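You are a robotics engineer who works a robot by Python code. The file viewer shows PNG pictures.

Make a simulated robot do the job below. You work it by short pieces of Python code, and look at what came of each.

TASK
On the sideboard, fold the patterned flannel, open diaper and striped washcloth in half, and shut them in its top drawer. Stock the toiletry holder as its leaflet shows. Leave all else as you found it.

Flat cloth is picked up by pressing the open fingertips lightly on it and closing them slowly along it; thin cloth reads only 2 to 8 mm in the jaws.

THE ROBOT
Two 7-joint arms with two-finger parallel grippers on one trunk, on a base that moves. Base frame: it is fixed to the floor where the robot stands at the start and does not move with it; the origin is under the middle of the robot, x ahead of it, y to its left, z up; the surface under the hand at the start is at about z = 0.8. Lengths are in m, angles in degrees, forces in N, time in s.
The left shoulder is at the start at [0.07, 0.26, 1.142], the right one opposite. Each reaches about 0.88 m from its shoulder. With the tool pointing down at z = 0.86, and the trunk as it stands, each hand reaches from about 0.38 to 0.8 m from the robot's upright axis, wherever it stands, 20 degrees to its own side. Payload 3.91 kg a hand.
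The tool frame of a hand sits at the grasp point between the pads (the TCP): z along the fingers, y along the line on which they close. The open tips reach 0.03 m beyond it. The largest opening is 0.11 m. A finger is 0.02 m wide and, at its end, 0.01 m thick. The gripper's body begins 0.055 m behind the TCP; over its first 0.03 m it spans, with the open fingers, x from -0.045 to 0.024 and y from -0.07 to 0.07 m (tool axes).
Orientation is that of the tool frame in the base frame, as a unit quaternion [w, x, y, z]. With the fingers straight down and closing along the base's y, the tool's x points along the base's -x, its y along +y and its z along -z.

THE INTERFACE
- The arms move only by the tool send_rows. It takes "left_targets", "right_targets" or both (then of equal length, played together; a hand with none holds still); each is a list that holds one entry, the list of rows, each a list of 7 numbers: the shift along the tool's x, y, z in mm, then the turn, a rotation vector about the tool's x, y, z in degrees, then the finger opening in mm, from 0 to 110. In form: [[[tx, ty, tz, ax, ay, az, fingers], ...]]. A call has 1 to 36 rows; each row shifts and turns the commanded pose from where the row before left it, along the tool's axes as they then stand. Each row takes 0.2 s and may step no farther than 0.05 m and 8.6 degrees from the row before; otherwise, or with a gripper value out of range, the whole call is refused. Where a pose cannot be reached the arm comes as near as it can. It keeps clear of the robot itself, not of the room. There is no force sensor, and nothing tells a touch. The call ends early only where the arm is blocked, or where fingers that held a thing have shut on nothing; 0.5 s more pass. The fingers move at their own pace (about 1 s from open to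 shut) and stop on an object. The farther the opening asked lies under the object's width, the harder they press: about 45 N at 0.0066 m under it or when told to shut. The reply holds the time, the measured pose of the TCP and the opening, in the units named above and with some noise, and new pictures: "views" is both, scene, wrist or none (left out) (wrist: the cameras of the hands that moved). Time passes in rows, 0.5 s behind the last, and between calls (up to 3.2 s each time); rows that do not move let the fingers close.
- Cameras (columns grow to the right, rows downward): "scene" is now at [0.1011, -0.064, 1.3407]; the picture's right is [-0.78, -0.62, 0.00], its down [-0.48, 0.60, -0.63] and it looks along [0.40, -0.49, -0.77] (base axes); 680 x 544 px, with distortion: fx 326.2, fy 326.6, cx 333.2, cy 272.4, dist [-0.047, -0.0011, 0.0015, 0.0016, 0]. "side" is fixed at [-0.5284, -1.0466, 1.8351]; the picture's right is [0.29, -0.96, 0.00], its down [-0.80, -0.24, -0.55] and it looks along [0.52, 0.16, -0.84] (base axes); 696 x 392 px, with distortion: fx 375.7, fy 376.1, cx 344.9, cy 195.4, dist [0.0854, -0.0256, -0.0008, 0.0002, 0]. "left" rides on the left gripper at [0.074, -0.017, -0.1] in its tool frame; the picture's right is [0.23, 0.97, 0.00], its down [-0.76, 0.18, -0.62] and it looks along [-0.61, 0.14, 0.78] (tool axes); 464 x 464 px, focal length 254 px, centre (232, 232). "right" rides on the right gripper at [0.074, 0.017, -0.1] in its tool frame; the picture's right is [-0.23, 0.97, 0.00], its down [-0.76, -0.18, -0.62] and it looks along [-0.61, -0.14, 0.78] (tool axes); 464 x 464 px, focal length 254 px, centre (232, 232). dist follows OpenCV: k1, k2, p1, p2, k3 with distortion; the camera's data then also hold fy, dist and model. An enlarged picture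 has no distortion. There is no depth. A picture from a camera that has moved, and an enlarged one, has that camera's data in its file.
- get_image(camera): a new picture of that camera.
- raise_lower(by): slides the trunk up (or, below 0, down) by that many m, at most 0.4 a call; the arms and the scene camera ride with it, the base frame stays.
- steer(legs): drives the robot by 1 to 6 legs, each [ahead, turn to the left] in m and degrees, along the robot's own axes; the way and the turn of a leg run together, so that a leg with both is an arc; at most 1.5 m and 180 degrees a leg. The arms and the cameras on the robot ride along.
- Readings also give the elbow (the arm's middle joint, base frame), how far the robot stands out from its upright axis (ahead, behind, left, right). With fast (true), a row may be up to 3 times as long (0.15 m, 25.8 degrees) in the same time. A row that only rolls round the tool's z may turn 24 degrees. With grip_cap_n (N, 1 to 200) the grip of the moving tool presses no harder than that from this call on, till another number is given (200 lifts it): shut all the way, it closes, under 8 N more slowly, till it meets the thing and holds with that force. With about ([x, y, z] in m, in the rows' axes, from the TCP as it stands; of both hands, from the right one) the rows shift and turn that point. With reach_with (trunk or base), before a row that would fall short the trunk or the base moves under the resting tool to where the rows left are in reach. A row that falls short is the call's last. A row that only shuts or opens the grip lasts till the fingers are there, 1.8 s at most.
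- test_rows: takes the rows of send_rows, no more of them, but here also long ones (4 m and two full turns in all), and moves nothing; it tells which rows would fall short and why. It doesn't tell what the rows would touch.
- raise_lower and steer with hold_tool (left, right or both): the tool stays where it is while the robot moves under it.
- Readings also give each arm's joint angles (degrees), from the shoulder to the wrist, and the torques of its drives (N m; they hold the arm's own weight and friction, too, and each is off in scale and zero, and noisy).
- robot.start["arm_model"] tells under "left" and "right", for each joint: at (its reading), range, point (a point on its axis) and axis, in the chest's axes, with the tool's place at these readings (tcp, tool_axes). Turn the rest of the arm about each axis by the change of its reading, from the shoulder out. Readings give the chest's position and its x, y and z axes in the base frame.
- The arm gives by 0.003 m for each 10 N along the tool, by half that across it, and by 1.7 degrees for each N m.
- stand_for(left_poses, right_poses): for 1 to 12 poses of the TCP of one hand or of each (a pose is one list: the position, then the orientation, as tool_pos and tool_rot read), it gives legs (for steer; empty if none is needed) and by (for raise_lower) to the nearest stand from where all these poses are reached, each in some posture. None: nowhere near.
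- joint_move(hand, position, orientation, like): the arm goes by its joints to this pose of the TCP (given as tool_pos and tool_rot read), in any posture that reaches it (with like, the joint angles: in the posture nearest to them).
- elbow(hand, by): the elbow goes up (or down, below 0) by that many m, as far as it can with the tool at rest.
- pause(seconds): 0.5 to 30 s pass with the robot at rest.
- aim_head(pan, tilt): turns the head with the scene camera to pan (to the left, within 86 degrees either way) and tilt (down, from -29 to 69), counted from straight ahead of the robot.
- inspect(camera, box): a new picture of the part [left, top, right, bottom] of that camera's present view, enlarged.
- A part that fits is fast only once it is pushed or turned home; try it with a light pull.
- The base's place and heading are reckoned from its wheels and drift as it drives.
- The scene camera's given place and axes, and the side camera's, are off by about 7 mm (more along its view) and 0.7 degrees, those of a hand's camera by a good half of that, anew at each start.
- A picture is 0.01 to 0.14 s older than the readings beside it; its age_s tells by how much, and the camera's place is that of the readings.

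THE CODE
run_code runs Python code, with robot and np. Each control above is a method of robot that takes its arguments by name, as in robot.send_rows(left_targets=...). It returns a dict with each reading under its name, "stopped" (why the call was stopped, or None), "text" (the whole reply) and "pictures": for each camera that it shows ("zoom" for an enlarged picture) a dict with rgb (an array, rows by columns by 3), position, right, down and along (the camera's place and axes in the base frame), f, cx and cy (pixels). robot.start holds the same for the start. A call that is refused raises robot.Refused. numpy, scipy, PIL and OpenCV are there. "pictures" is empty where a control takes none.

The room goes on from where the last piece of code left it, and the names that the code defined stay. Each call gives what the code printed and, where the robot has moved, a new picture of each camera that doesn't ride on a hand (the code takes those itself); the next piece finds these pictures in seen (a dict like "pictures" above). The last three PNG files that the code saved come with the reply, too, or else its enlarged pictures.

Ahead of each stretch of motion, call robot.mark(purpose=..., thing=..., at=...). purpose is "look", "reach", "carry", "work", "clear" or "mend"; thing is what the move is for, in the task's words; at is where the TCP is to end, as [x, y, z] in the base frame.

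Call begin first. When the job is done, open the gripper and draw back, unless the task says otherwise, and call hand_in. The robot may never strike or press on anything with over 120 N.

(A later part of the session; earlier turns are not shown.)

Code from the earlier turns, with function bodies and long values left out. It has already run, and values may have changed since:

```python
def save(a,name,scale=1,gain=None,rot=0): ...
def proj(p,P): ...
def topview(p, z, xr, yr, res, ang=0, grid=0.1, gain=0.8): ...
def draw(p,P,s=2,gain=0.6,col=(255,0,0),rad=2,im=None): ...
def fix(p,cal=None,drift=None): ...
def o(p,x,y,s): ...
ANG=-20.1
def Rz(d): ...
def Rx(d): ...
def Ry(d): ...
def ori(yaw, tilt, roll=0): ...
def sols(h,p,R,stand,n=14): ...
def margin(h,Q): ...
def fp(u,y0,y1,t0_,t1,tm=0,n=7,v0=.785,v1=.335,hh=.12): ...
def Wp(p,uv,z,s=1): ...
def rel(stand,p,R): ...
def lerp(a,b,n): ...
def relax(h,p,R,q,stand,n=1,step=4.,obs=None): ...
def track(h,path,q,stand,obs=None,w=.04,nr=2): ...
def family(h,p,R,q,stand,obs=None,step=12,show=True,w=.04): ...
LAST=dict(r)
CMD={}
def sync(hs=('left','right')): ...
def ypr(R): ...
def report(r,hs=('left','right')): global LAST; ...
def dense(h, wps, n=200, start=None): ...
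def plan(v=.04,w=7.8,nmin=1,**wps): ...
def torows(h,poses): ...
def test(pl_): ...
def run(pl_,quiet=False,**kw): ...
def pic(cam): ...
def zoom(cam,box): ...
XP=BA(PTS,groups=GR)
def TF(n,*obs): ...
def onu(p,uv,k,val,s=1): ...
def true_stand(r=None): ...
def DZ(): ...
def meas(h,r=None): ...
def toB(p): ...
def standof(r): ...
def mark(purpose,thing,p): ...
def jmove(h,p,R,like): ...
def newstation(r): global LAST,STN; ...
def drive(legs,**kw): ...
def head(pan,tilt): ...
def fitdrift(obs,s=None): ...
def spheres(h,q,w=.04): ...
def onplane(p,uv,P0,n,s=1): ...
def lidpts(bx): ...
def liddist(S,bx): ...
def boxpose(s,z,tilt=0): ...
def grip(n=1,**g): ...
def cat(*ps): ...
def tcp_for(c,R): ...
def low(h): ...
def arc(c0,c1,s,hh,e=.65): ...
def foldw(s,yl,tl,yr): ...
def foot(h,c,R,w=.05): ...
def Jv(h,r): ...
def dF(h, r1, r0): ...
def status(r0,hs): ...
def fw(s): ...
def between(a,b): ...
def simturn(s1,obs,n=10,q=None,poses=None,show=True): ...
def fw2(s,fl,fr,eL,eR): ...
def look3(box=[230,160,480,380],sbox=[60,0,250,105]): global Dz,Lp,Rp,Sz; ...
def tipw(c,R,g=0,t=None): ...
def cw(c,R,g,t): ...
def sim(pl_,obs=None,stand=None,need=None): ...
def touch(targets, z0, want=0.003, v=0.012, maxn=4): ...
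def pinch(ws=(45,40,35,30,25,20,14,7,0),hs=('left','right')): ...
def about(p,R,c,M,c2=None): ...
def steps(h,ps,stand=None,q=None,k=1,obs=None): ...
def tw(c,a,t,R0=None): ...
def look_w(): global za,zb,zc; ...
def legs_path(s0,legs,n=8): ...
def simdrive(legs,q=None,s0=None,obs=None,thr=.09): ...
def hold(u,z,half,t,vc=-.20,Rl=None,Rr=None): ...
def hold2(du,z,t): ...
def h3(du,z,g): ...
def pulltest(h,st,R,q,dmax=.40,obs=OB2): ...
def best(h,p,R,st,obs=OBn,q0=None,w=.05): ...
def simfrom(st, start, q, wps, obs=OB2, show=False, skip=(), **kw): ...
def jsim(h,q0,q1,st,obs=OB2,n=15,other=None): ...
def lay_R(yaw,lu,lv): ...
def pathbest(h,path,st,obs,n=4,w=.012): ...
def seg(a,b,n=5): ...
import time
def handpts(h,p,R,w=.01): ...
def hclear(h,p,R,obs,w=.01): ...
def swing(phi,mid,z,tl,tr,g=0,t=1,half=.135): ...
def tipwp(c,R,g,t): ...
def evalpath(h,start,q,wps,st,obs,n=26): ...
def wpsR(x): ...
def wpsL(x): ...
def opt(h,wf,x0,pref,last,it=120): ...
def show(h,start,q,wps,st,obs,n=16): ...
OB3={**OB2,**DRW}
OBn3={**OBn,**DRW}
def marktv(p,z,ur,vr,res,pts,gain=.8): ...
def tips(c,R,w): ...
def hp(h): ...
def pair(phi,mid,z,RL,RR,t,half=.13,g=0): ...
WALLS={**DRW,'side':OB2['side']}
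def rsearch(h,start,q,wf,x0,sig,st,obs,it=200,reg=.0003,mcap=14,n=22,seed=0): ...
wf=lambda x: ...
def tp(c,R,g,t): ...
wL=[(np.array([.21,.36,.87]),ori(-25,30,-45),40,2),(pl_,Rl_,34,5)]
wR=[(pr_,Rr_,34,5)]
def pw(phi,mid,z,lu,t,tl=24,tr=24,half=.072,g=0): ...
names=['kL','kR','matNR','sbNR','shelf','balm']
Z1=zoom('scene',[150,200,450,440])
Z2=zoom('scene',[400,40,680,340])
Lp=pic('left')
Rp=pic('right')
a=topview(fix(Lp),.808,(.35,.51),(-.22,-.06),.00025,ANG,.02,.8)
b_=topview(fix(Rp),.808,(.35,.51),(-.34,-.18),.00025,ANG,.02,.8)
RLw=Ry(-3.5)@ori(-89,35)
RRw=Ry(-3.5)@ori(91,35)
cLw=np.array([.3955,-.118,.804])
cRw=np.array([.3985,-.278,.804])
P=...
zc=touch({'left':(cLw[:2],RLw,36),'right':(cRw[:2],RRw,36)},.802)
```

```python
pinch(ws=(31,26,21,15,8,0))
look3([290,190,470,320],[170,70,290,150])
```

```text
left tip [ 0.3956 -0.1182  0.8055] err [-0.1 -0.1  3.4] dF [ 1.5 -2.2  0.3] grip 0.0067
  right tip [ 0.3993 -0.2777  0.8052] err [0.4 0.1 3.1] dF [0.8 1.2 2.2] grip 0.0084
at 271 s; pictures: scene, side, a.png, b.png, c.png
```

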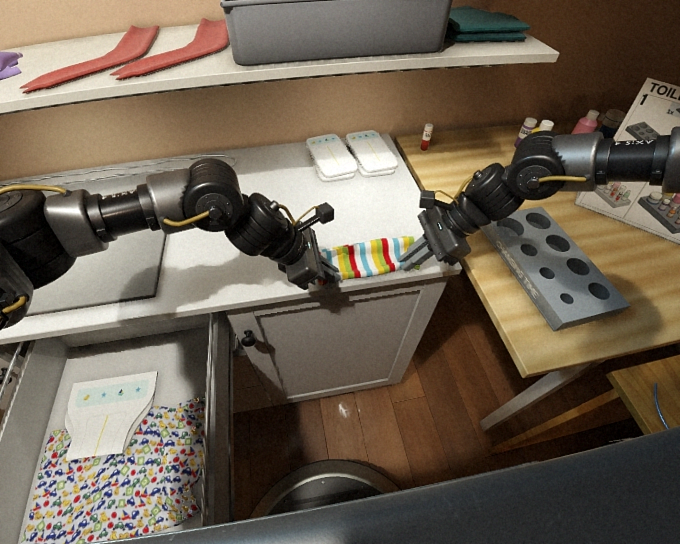

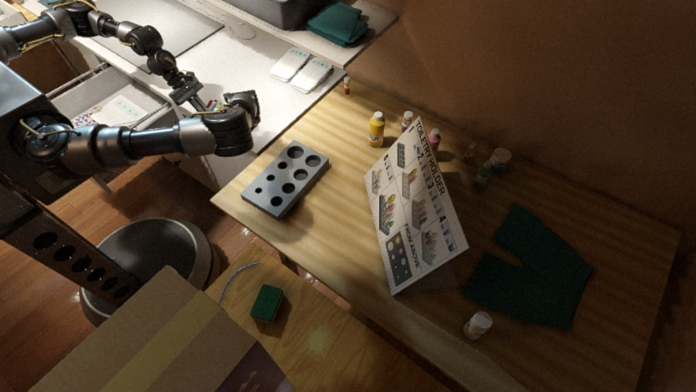

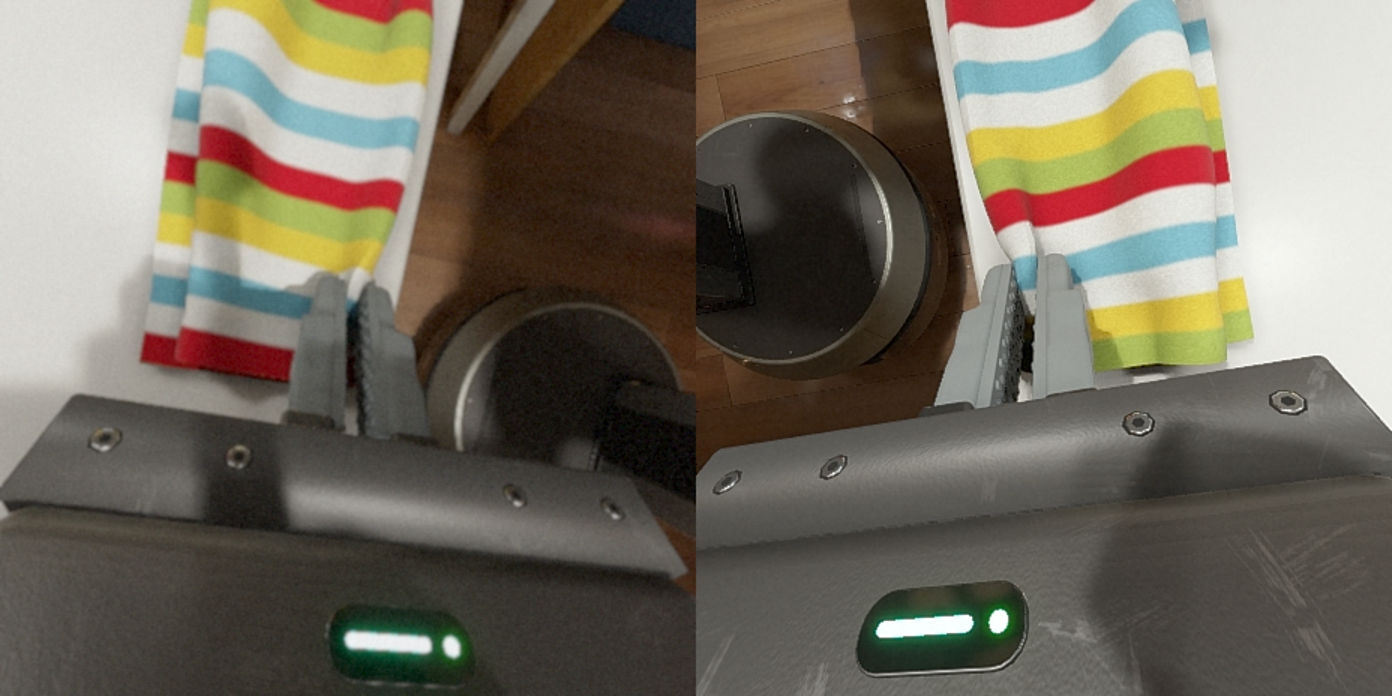

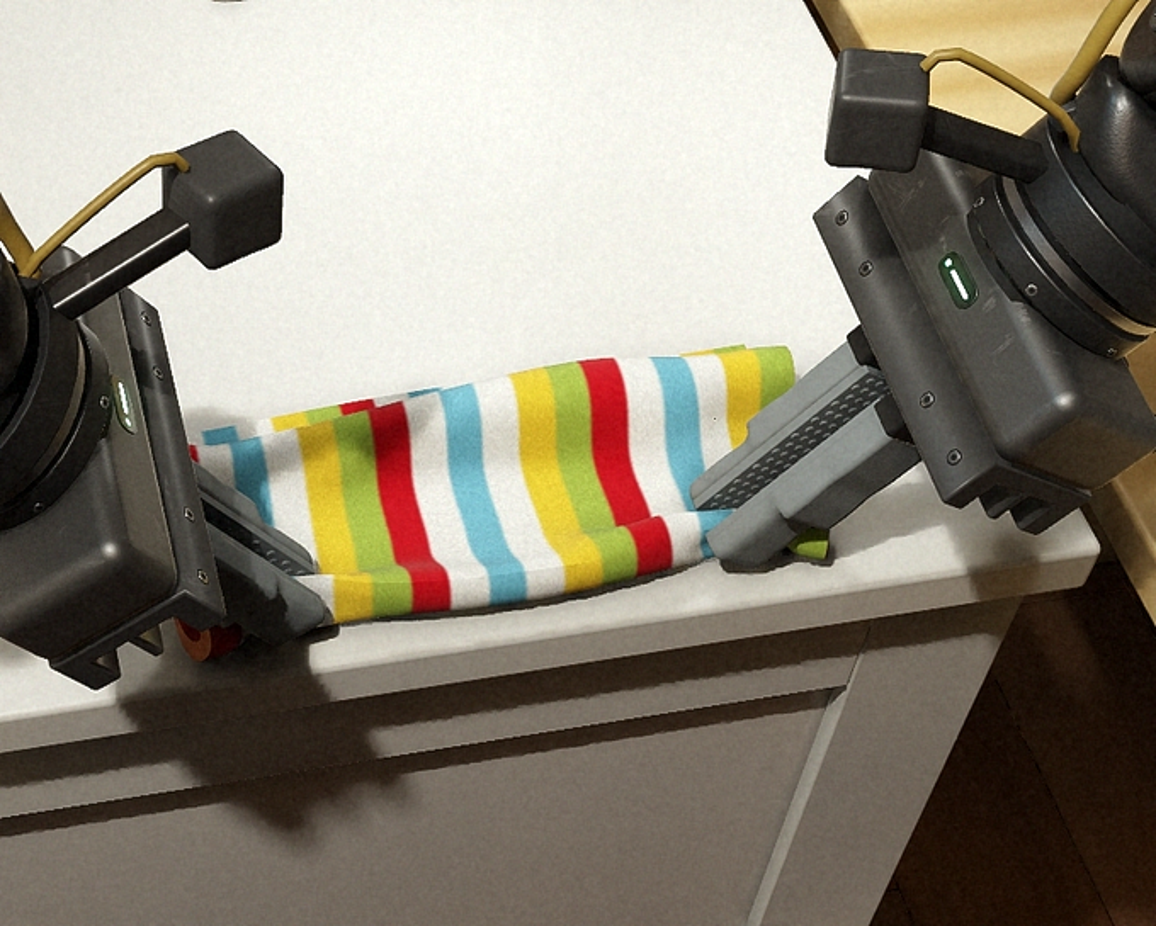

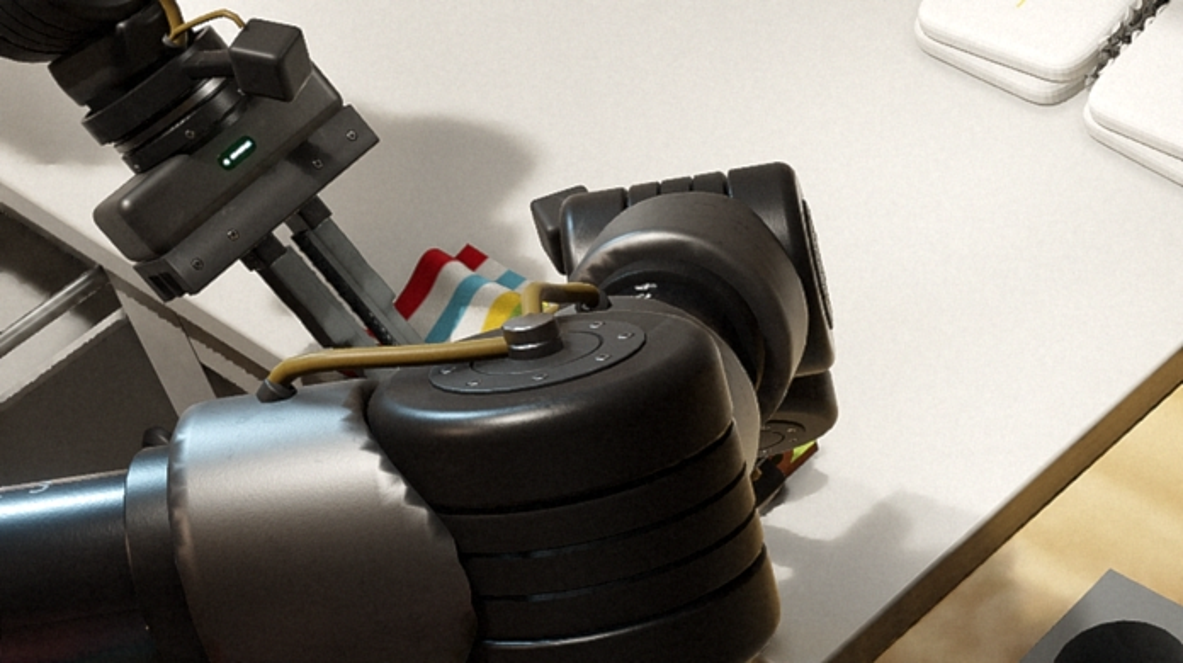

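```python
mark('carry','striped washcloth',[.12,.42,.62])
print(hp('left'),hp('right'))
hw=np.linalg.norm(hp('left')-hp('right'))/2-.0005;print(hw)
LIFT=[pw(-89,(.41,-.198),.87,0,1.2,35,35,hw),pw(-90,(.385,-.175),.935,0,2.4,34,34,hw),pw(-90,(.335,-.135),.945,0,3.6,32,32,hw)]
P=plan(v=.025,left=[x[0] for x in LIFT],right=[x[1] for x in LIFT]);sim(P,OBn3,need=.03);run(P)
look3([240,190,440,340],[130,60,270,150])
```

```text
[ 0.3949 -0.122   0.8127] [ 0.3978 -0.274   0.8127]
0.0755422849362786
sim left 10 (array([ 93.,  21., -83., 114., -64.,   3., -84.]), (0.072, 'sidelow'), 20)
sim right 10 (array([ 114.,   47., -115.,  121.,  -44.,   19., -101.]), (0.073, 'sidelow'), 23)
  between arms 0.093
t 273.3 stopped None stand [-0.121 -0.031 -1.135  1.141]
  left [ 0.3352 -0.0484  0.9636] [-89.6  31.7   0.4] err [ 0.2 -0.6 -0.1] 0.4 grip 0.004 
     q [ 92.9  20.6 -83.1 114.  -64.4   2.4 -83.5] elb [0.3  0.32 1.16] chest 0.177 
     tq [21.92, 1.16, 9.0, -0.19, 0.81, 0.14, 0.02]
  right [ 0.3344 -0.2224  0.9637] [89.6 32.  -0.4] err [-0.6 -0.2  0. ] 0.2 grip 0.008 
     q [ 113.8   47.5 -114.7  121.7  -44.1   18.2 -101.2] elb [ 0.18 -0.57  1.24] leaflet 0.129 
     tq [18.18, -2.2, 8.09, -1.51, 0.98, 0.14, -0.01]
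at 274 s; pictures: scene, side, a.png, b.png, c.png
```

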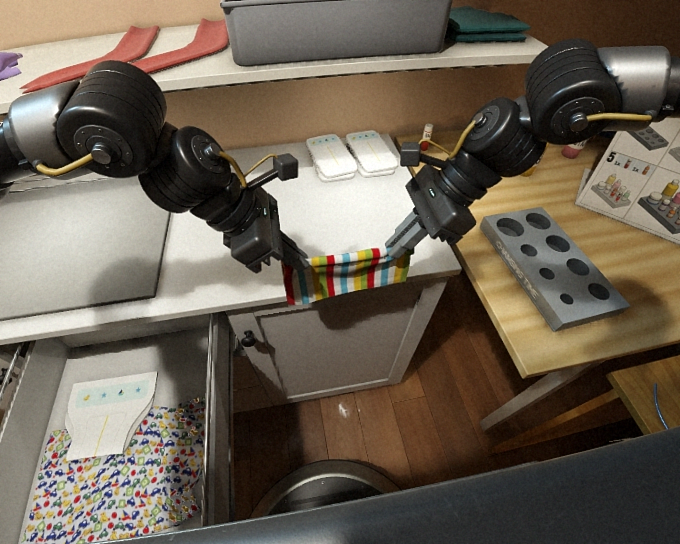

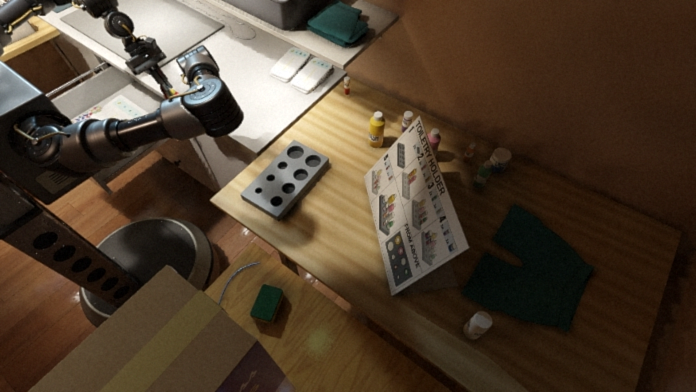

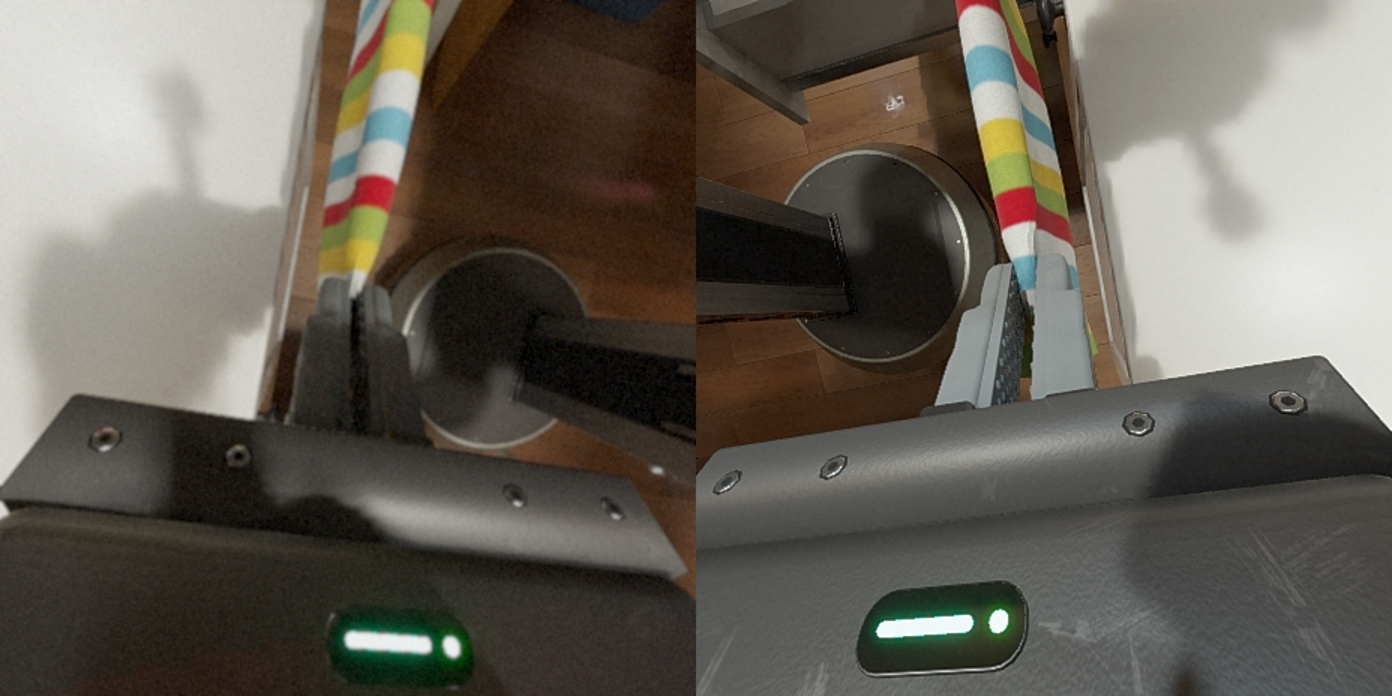

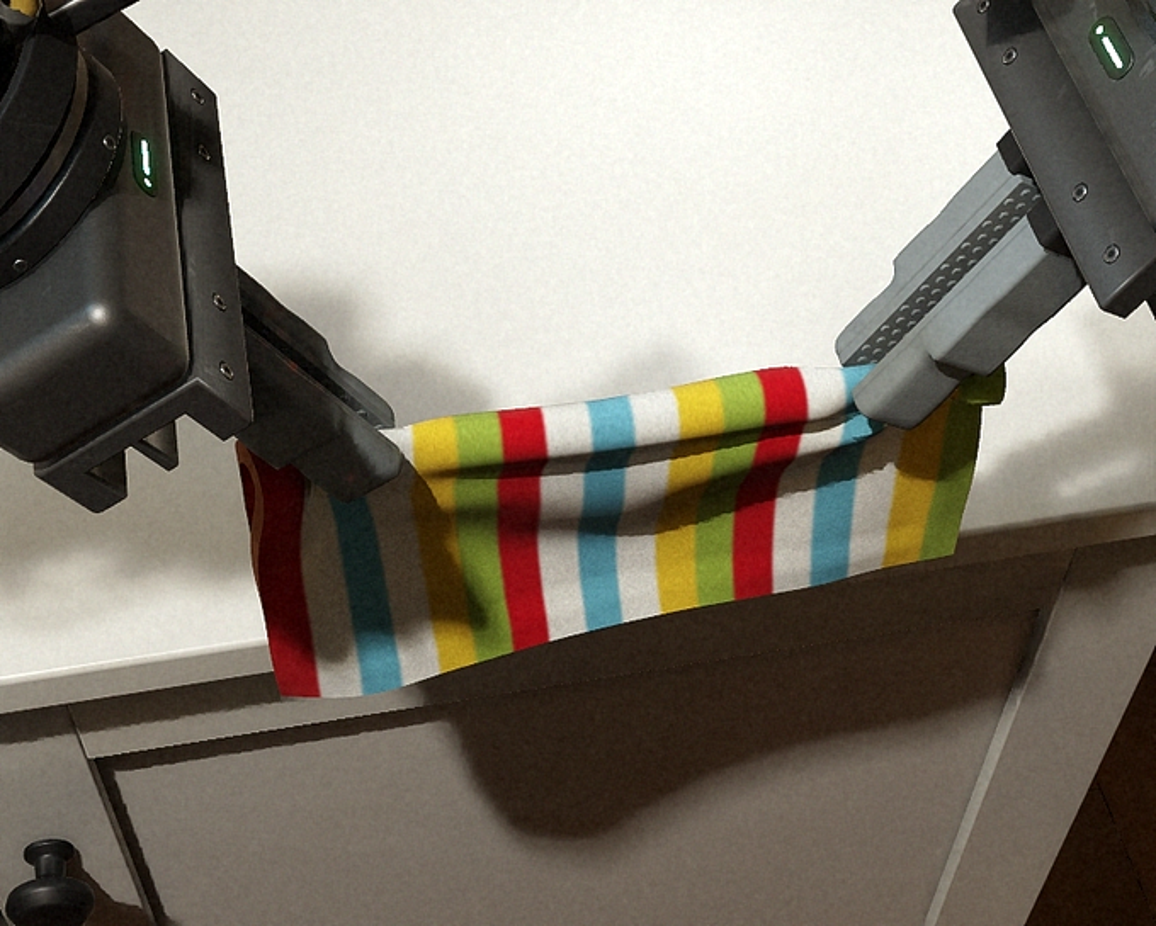

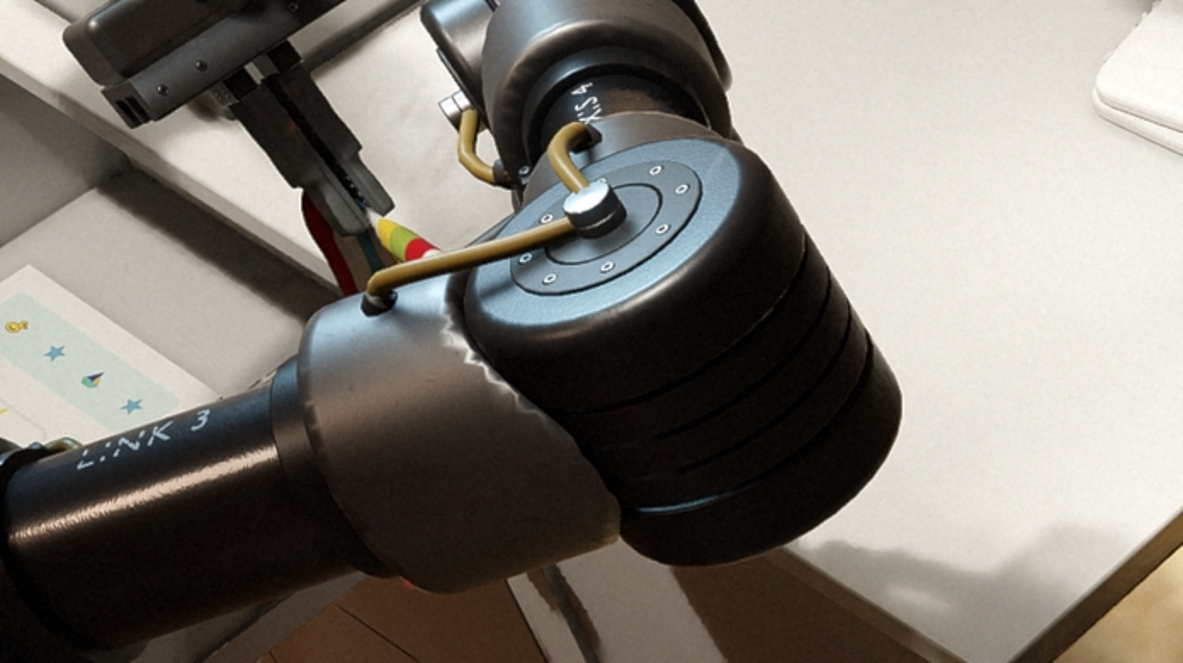

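```python
G=standof(LAST);qL=np.array(LAST['left_joint angles']);qR=np.array(LAST['right_joint angles'])
def sim2(st,start,q,WL,obs,n=20,w=.01):
    out={};SS={};wst=(9,'');m=99
    for k,h in enumerate(('left','right')):
        P_,R_,G_=dense(h,[x[k] for x in WL],n,start[h]);path=list(zip(P_,R_.as_matrix()));t=track(h,path,q[h],st,obs,w,nr=0)
        if t is None:return None
        out[h]=t[0][-1];SS[h]=t[2];wst=min(wst,(t[1][0],h+t[1][1]));m=min(m,margin(h,t[0]))
        for p,R in path[n//2:]:
            d=hclear(h,p,R,WALLS,w);wst=min(wst,(d[0],h+' hand '+d[1]))
    return wst,round(m),between(SS['left'],SS['right']),out
def wlay(x):
    th,vc,tl,tr,l0,l1,phi=x
    return [pw((phi+th-90)/2,(.17,.28),.87,-3,1.5,(tl+32)/2,(tr+32)/2,hw),pw(phi,(.085,vc),.745,l0*.8,3.6,tl,tr,hw),pw(phi,(.068,vc),.675,l0,4.6,tl,tr,hw),pw(phi,(.115,vc),.635,(l0+l1)/2,5.6,tl,tr,hw),pw(phi,(.165,vc),.597,l1,6.6,tl,tr,hw)]
def fw(x,zc):
    st=[G[0],G[1],x[0],zc];M=Rz(x[0]-G[2]);c0=np.array([G[0],G[1],0])
    start={h:about(CMD[h][0]+[0,0,zc-G[3]],CMD[h][1],c0,M) for h in CMD}
    r=sim2(st,start,{'left':qL,'right':qR},wlay(x),OB3)
    return (-999,None) if r is None else (min(r[0][0]*1000,r[1]*3,r[2]*1000)-.15*abs(x[6]+90)-.05*abs(x[5]+10),r)
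rg=np.random.default_rng(1);t0=time.time()
for zc in(1.141,):
    bx=np.array([36,.335,18,24,-20,-5,-90.]);sig=np.array([4,.012,4,4,4,5,4]);bf=fw(bx,zc)
    for i in range(250):
        x=bx+rg.normal(0,1,7)*sig*(rg.random(7)<.5)*(1 if bf[1] else 2);fx=fw(x,zc)
        if fx[0]>bf[0]:bx,bf=x,fx
    print(zc,bx.round(3),bf,time.time()-t0)
```

```text
1.141 [ 32.108   0.333  21.144  17.056 -22.509 -11.132 -84.729] (np.float64(11.152807398310205), ((0.012, 'leftdP'), 5, np.float64(0.013), {'left': array([  68.2421,   24.4923, -109.2756,   64.9618,  -61.8892,   16.5182, -167.4993]), 'right': array([  72.9453,   -6.3463, -128.1401,   81.2222,  -31.6888,   -8.2931,  -68.9858])})) 13.684146404266357
at 274 s; pictures: none, as the robot has not moved
```

```python
def pw2(phi,mid,z,lu,t,tl,tr,yl,yr,g=0):
    Z_=Rz(phi+90);return pair(phi,mid,z,Z_@lay_R(-90+yl,lu,-tl),Z_@lay_R(90+yr,lu,tr),t,hw,g)
def wlay(x):
    th,vc,tl,tr,l0,l1,phi,yl,yr,u0=x
    return [pw2((phi+th-90)/2,(.18,.28),.87,-3,1.5,(tl+32)/2,(tr+32)/2,yl/2,yr/2),pw2(phi,(u0+.015,vc),.745,l0*.8,3.6,tl,tr,yl,yr),pw2(phi,(u0,vc),.675,l0,4.6,tl,tr,yl,yr),pw2(phi,(u0+.047,vc),.635,(l0+l1)/2,5.6,tl,tr,yl,yr),pw2(phi,(u0+.095,vc),.597,l1,6.6,tl,tr,yl,yr)]
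def fw(x,zc):
    st=[G[0],G[1],x[0],zc];M=Rz(x[0]-G[2]);c0=np.array([G[0],G[1],0])
    start={h:about(CMD[h][0]+[0,0,zc-G[3]],CMD[h][1],c0,M) for h in CMD}
    r=sim2(st,start,{'left':qL,'right':qR},wlay(x),OB3)
    return (-999,None) if r is None else (min(r[0][0]*1000,r[1]*2.5,r[2]*1000)-.15*abs(x[6]+90)-.05*abs(x[5]+10)-.1*abs(x[7])-.1*abs(x[8])-300*max(0,x[9]-.075)-100*max(0,x[1]-.32),r)
t0=time.time()
for zc in(1.141,):
    bx=np.array([33,.325,20,18,-22,-8,-86.,10,10,.078]);sig=np.array([3,.01,3,3,3,4,3,5,5,.005]);bf=fw(bx,zc)
    for i in range(500):
        x=bx+rg.normal(0,1,10)*sig*(rg.random(10)<.4)*(1 if bf[1] else 2);fx=fw(x,zc)
        if fx[0]>bf[0]:bx,bf=x,fx
    print(zc,bx.round(3),bf,time.time()-t0)
```

```text
1.141 [ 31.32    0.34   21.659  17.582 -20.7    -9.804 -86.696   7.005   0.003   0.076] (np.float64(14.626034633853184), ((0.018, 'right hand dR'), 8, np.float64(0.019), {'left': array([  68.283 ,   24.9822, -109.2308,   63.1876,  -61.5347,   17.5903, -163.5203]), 'right': array([  72.8315,   -7.8773, -128.2296,   80.0243,  -31.8319,   -9.7314,  -67.2055])})) 29.183653593063354
at 274 s; pictures: none, as the robot has not moved
```

```python
simdrive([[0,31.5]],obs=OB3,thr=.1)
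S=drive([[0,31.3]])
names=['kL','kR','matNR','sbNR','matNL','ironpad','sbFL']
Z1=zoom('scene',[220,200,540,456]);Z2=zoom('scene',[20,60,300,300])
save(draw(fix(Z1),[XP[n] for n in names],1.6,0.8,(255,0,0),3),'a.png');save(draw(fix(Z2),[XP[n] for n in names],1.6,0.9,(255,0,0),3),'b.png')
D1=zoom('side',[40,20,230,150]);save(D1['rgb'],'c.png',1.6,.8)
for Z in(Z1,Z2):print({n:(proj(fix(Z),XP[n])[0]*1.6).round() for n in names})
```

```text
end [-0.121 -0.031 30.365  1.141] {}
t 276.0 stopped None stand [-0.121 -0.031 30.765  1.141]
  left [0.2762 0.1938 0.9635] [-58.   31.8   0.3] err [0. 0. 0.] 0.0 grip 0.004 
     q [ 92.9  20.5 -83.1 114.  -64.5   2.3 -83.3] elb [0.05 0.5  1.16] chest 0.176 
     tq [22.01, 0.6, 9.11, -0.72, 0.99, -0.16, 0.05]
  right [0.3675 0.0461 0.9633] [121.4  32.1  -0.3] err [0. 0. 0.] 0.0 grip 0.0076 
     q [ 113.6   47.4 -114.7  121.5  -44.1   18.3 -101.3] elb [ 0.41 -0.32  1.24] shelf 0.11 
     tq [18.36, -2.47, 8.12, -1.02, 1.18, 0.04, 0.03]
{'kL': array([-157.,  211.]), 'kR': array([492., 430.]), 'matNR': array([305., 180.]), 'sbNR': array([1410.,  584.]), 'matNL': array([-404.,  -33.]), 'ironpad': array([-438.,  -59.]), 'sbFL': array([-232., -354.])}
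{'kL': array([626., 742.]), 'kR': array([1283.,  964.]), 'matNR': array([1094.,  710.]), 'sbNR': array([2212., 1119.]), 'matNL': array([376., 495.]), 'ironpad': array([342., 468.]), 'sbFL': array([550., 170.])}
at 276 s; pictures: scene, side, a.png, b.png, c.png
```

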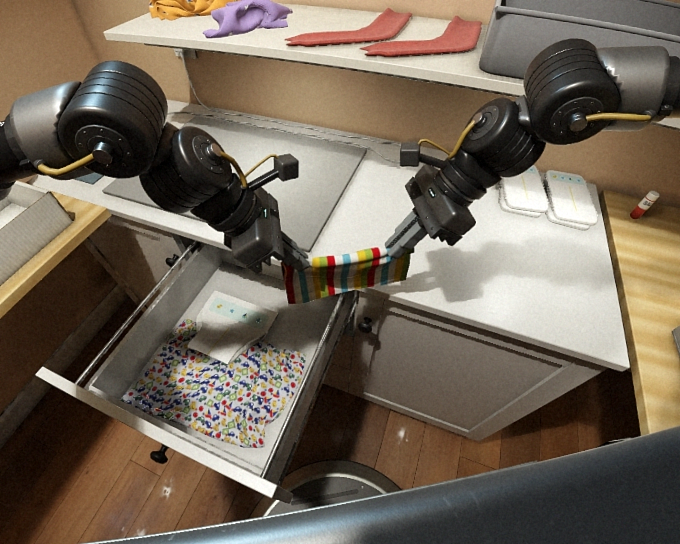

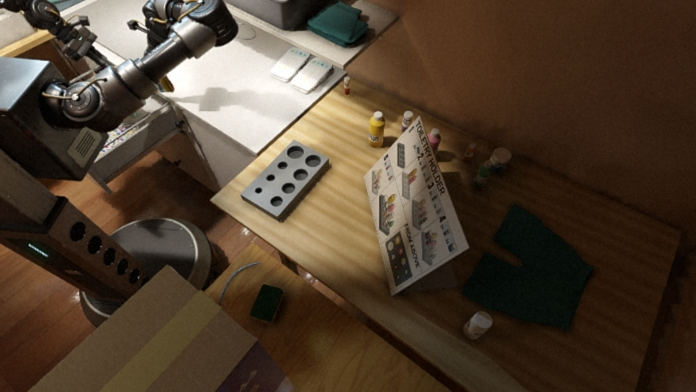

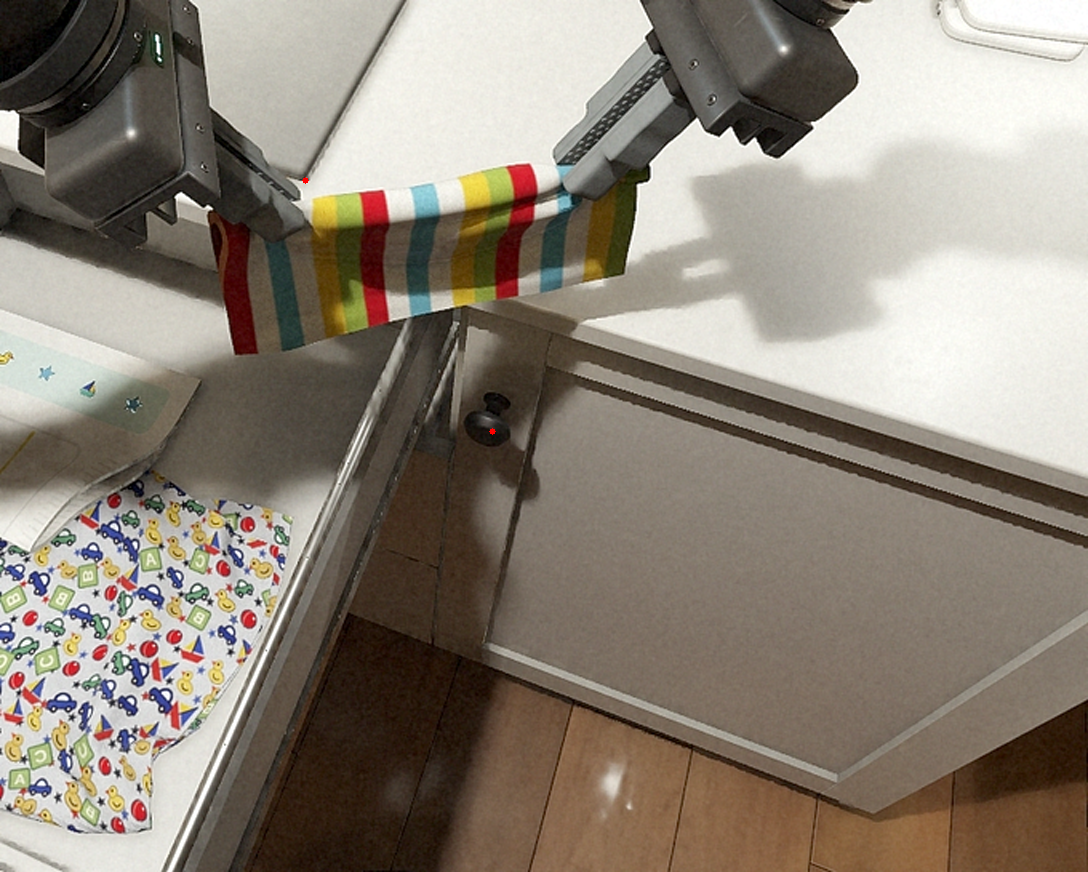

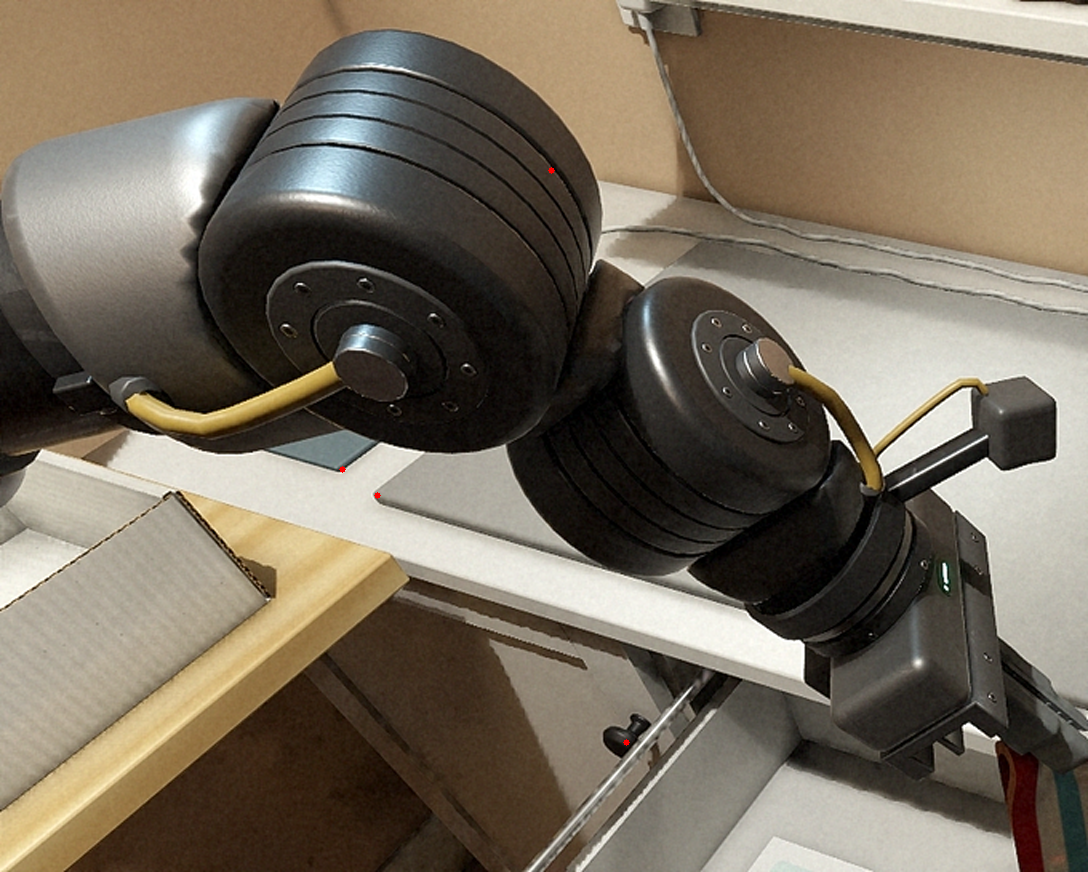

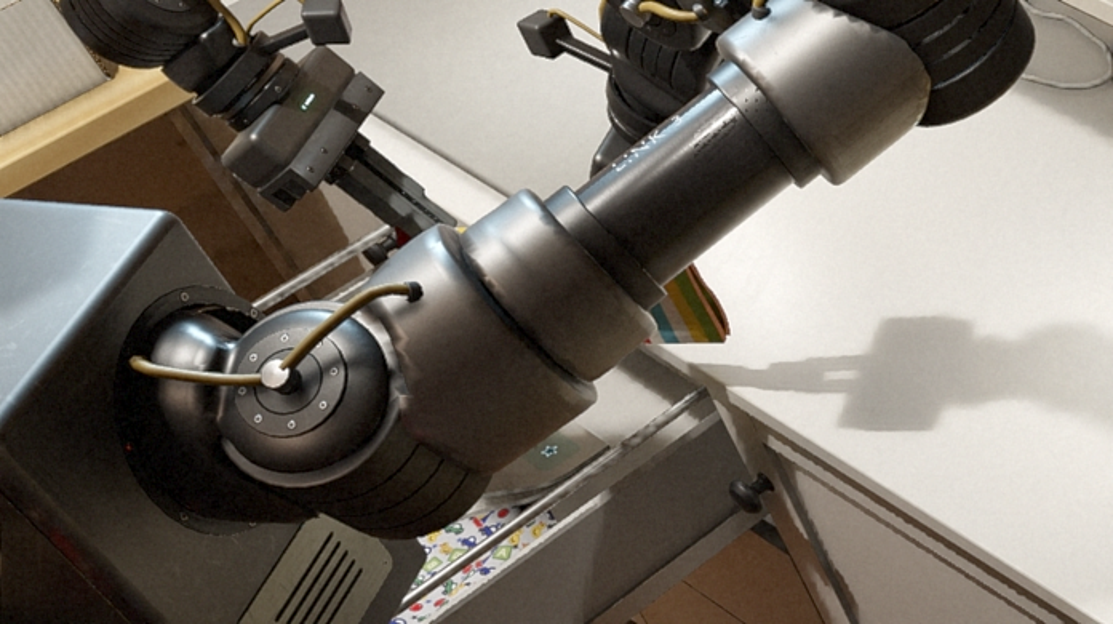

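```python
fitdrift([('kR',o(Z1,487,428,1.6)),('matNR',o(Z1,302,182,1.6)),('kL',o(Z2,620,741,1.6)),('matNL',o(Z2,374,497,1.6)),('ironpad',o(Z2,340,470,1.6))])
D2=zoom('side',[160,62,215,100]);save(D2['rgb'],'a.png',1.6,.6)
TF('wR',o(Z1,624,274,1.6),o(D1,724,342,1.6));print(hp('right'),hp('left'))
print('left corner',onu(Z1,(233,354),0,.265,1.6))
print('diaper crease corner',Wp(Z1,(32,550),.595,1.6),'panel',Wp(S,(276,497),.768),Wp(S,(36,374),.768))
G=standof(LAST);qL=np.array(LAST['left_joint angles']);qR=np.array(LAST['right_joint angles'])
```

```text
drift [ 0.0225 -0.0017] 0.044435780666892626 res [ 0.9  1.6 -0.5 -1.4  1.9  0.8 -0.5 -1.1 -0.8 -0.8] stand [-0.12  -0.034 30.744  1.141]
wR [0.3766 0.023  0.8506] [0.0003, 0.0003]
[0.3622 0.0536 0.9447] [0.2831 0.1815 0.9448]
left corner [0.265  0.2125 0.8234]
diaper crease corner [0.1841 0.3596 0.595 ] panel [-0.0083  0.1054  0.768 ] [-0.0143  0.6045  0.768 ]
at 276 s; pictures: a.png
```

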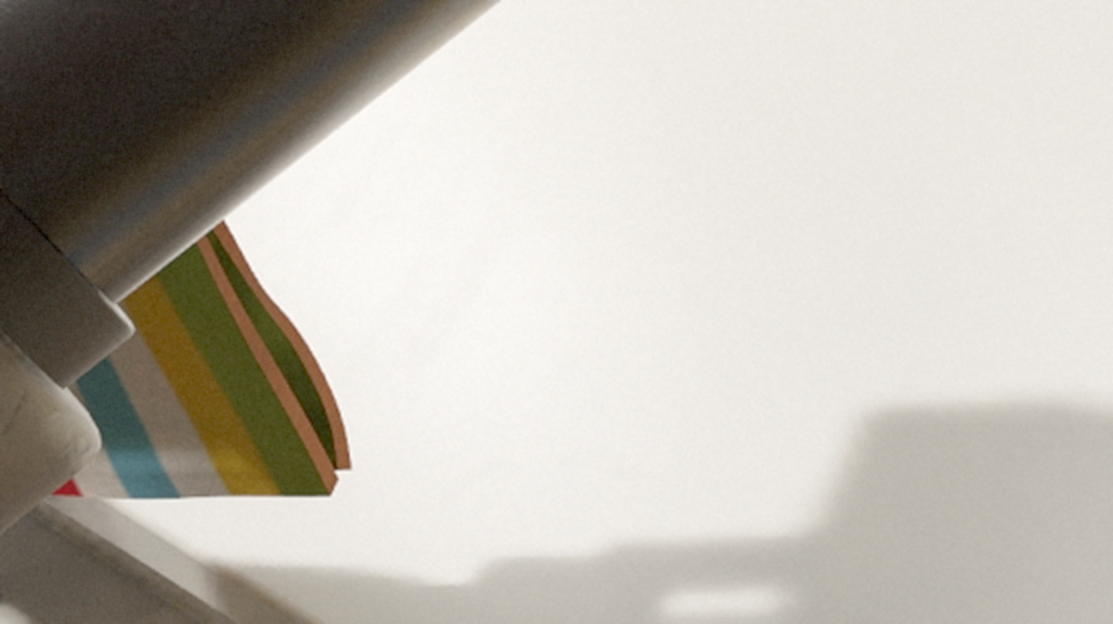

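```python
vc,tl,tr,l0,l1,phi,yl,yr=.338,21.7,17.6,-21,-10,-86.7,7,0
WL=[pw2(-73,(.18,.28),.87,-3,1.5,27,25,3,0),pw2(phi,(.09,vc),.755,l0*.8,3.6,tl,tr,yl,yr),pw2(phi,(.074,vc),.688,l0,4.6,tl,tr,yl,yr),pw2(phi,(.118,vc),.643,(l0+l1)/2,5.7,tl,tr,yl,yr),pw2(phi,(.166,vc),.602,l1,6.9,tl,tr,yl,yr)]
P=plan(v=.024,left=[x[0] for x in WL],right=[x[1] for x in WL]);sim(P,OB3,need=.012)
for h in('left','right'):print(min(hclear(h,x[0],x[1],WALLS,.01) for x in P[h]))
test(P);run(P)
look3([100,290,360,490],[40,60,200,170])
```

```text
sim left 27 (array([  68.,   27., -108.,   66.,  -62.,   17., -163.]), (0.022, 'dP'), 7)
sim right 27 (array([  73.,   -9., -128.,   81.,  -32.,  -10.,  -67.]), (0.02, 'dR'), 13)
  between arms 0.019
(0.018, 'dP')
(0.016, 'dR')
test: every row is in reach
t 282.3 stopped None stand [-0.12  -0.033 30.744  1.14 ]
  left [0.165  0.4215 0.622 ] [-113.1   24.   -31.3] err [ 0.  -0.1 -0.1] 0.4 grip 0.004 
     q [  72.4   26.1 -118.3   68.4  -54.5   21.3 -157.4] elb [-0.    0.51  1.02] side 0.112 
     tq [23.6, 3.1, 5.34, -0.8, -0.32, -0.27, -0.03]
  right [0.1732 0.2571 0.6231] [123.6  20.3  29. ] err [-1.4  0.8  0.4] 0.2 grip 0.0067 
     q [  71.4   -7.5 -124.2   80.2  -35.4  -11.   -69. ] elb [0.31 0.01 1.01] side 0.085 
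     tq [19.89, -2.13, 5.9, 2.12, -0.01, 0.11, 0.05]
at 282 s; pictures: scene, side, a.png, b.png, c.png
```

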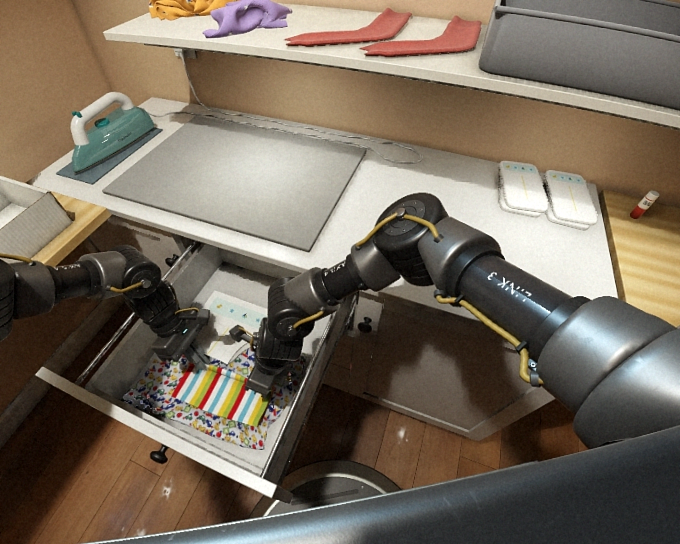

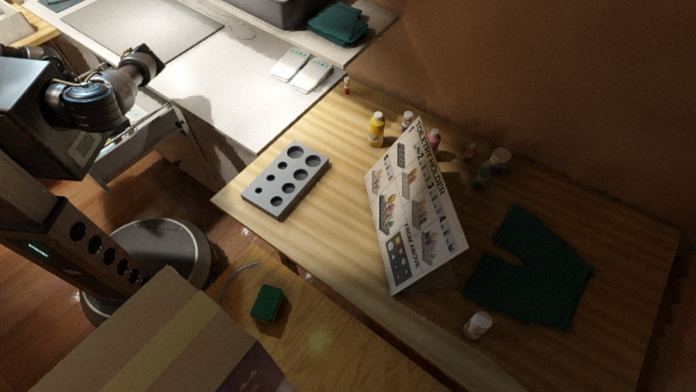

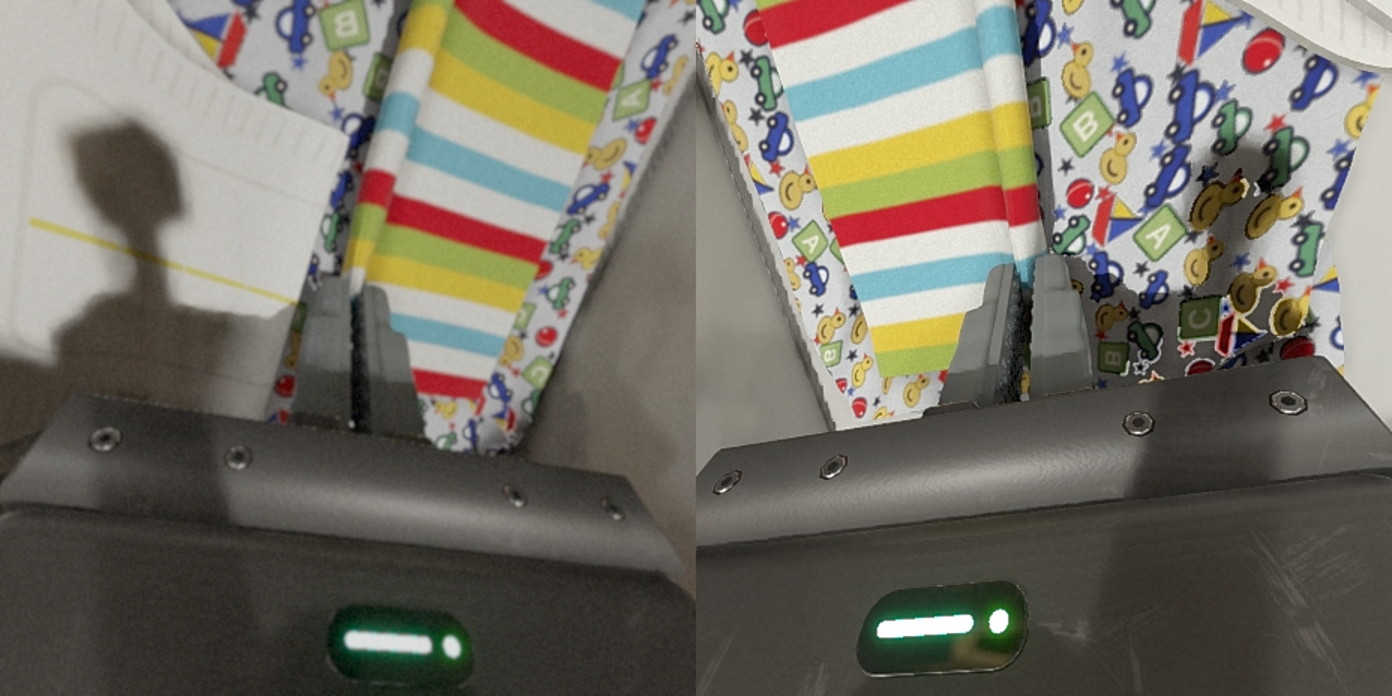

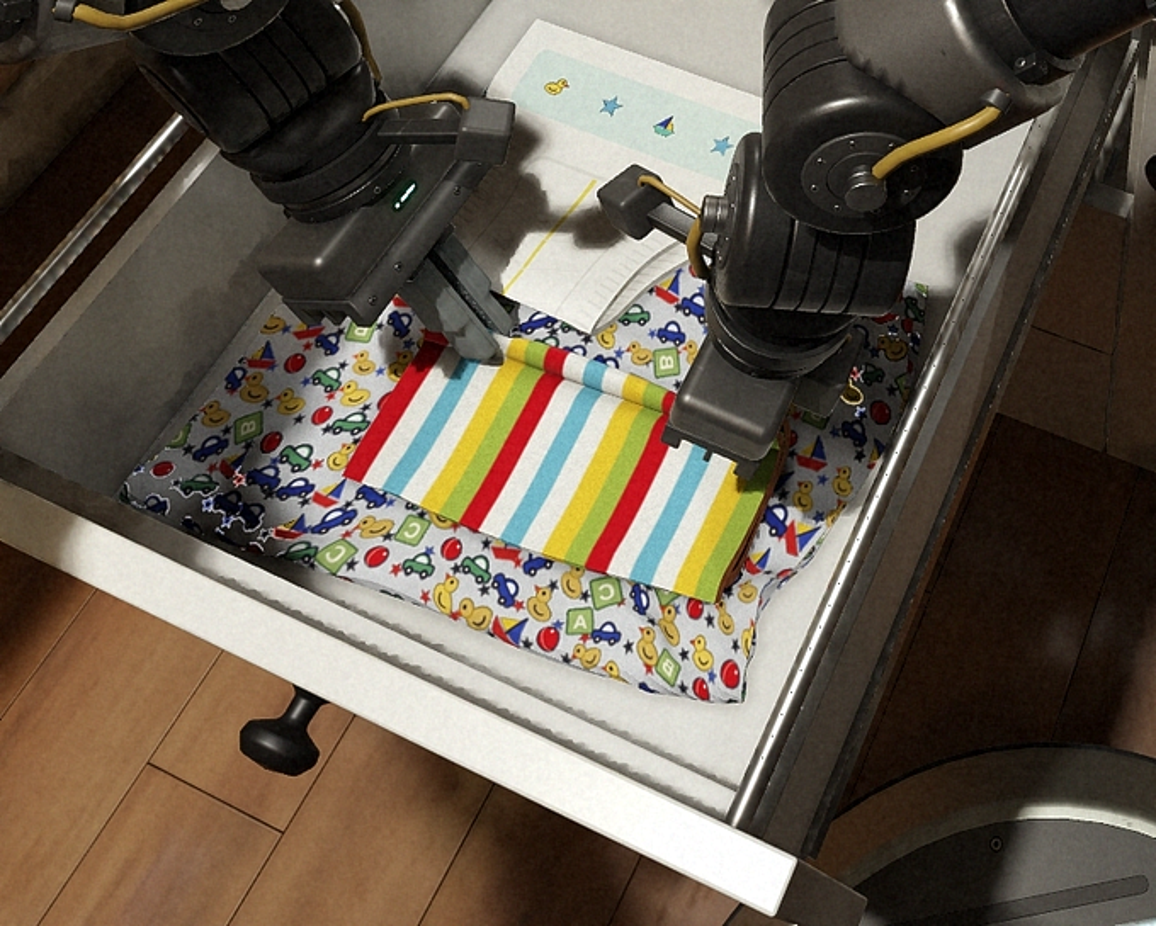

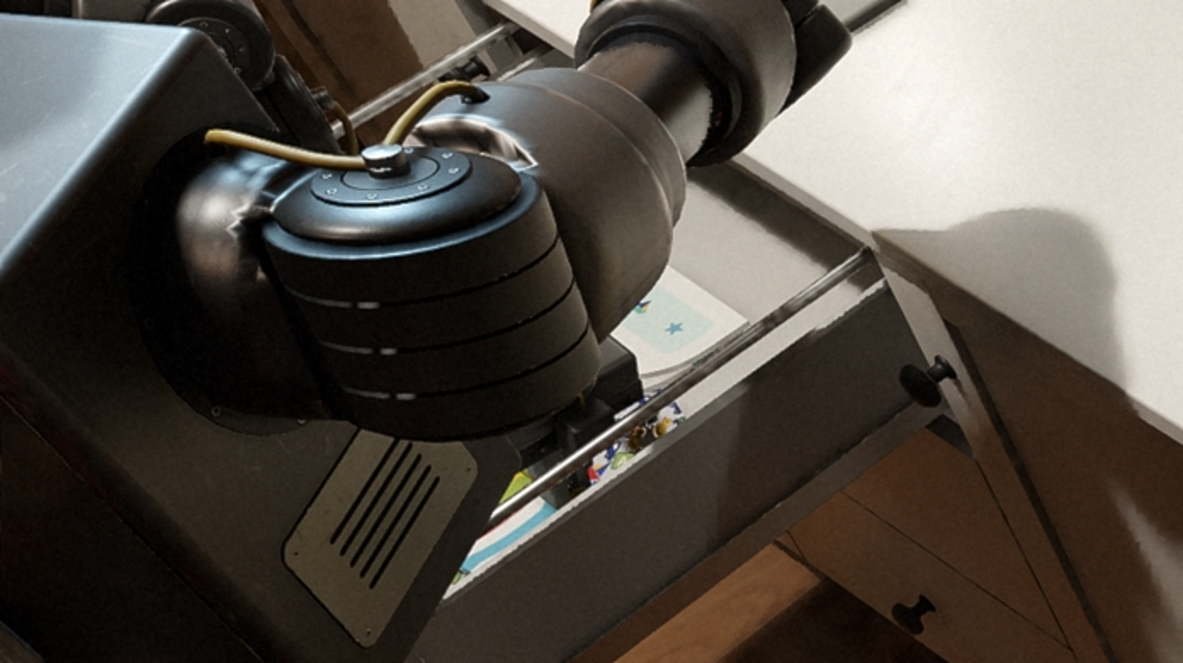

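```python
mark('clear','striped washcloth',[.12,.5,.82])
run(grip(left=24,right=28),quiet=True)
pl_,Rl_=CMD['left'];pr_,Rr_=CMD['right']
UP=dict(left=[(pl_+[0,.008,.04],Rl_,26,1),(np.array([.13,.49,.79]),ori(-75,22),40,3.2),(np.array([.09,.52,.83]),ori(-55,32),45,4.4)],right=[(pr_+[0,-.003,.04],Rr_,30,1),(np.array([.20,.22,.78]),ori(112,22,15),34,3.2),(np.array([.24,.13,.86]),ori(105,28,5),40,4.4)])
P=plan(**UP);sim(P,OB3,need=.012)
for h in('left','right'):print(min(hclear(h,x[0],x[1],WALLS,.04) for x in P[h]))
run(P);look3([100,270,340,460],[40,60,200,170])
```

```text
sim left 10 (array([  89.,   68., -105.,  104.,  -53.,   20., -137.]), (0.047, 'dL'), 16)
sim right 10 (array([  99.,   21., -114.,  131.,  -43.,  -21.,  -59.]), (0.02, 'dR'), 13)
  between arms 0.029
(0.045, 'dL')
(0.02, 'dR')
t 285.7 stopped None stand [-0.12  -0.033 30.744  1.14 ]
  left [0.0894 0.5203 0.8306] [-54.7  31.8   0.2] err [-0.6  0.3  0.6] 0.3 grip 0.0428 
     q [  88.5   68.2 -104.5  104.7  -53.5   19.4 -136.7] elb [-0.24  0.6   1.13] ltab 0.122 
     tq [15.82, 0.72, 8.72, 1.02, 0.64, 0.62, 0.0]
  right [0.2396 0.1299 0.8599] [105.2  27.9   5.3] err [-0.4 -0.1 -0.1] 0.2 grip 0.0397 
     q [  98.9   21.3 -113.7  131.4  -44.1  -20.9  -58.2] elb [ 0.42 -0.14  1.18] shelf 0.094 
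     tq [19.44, 0.87, 6.8, 0.81, 0.91, -0.32, 0.0]
at 286 s; pictures: scene, side, a.png, b.png, c.png
```

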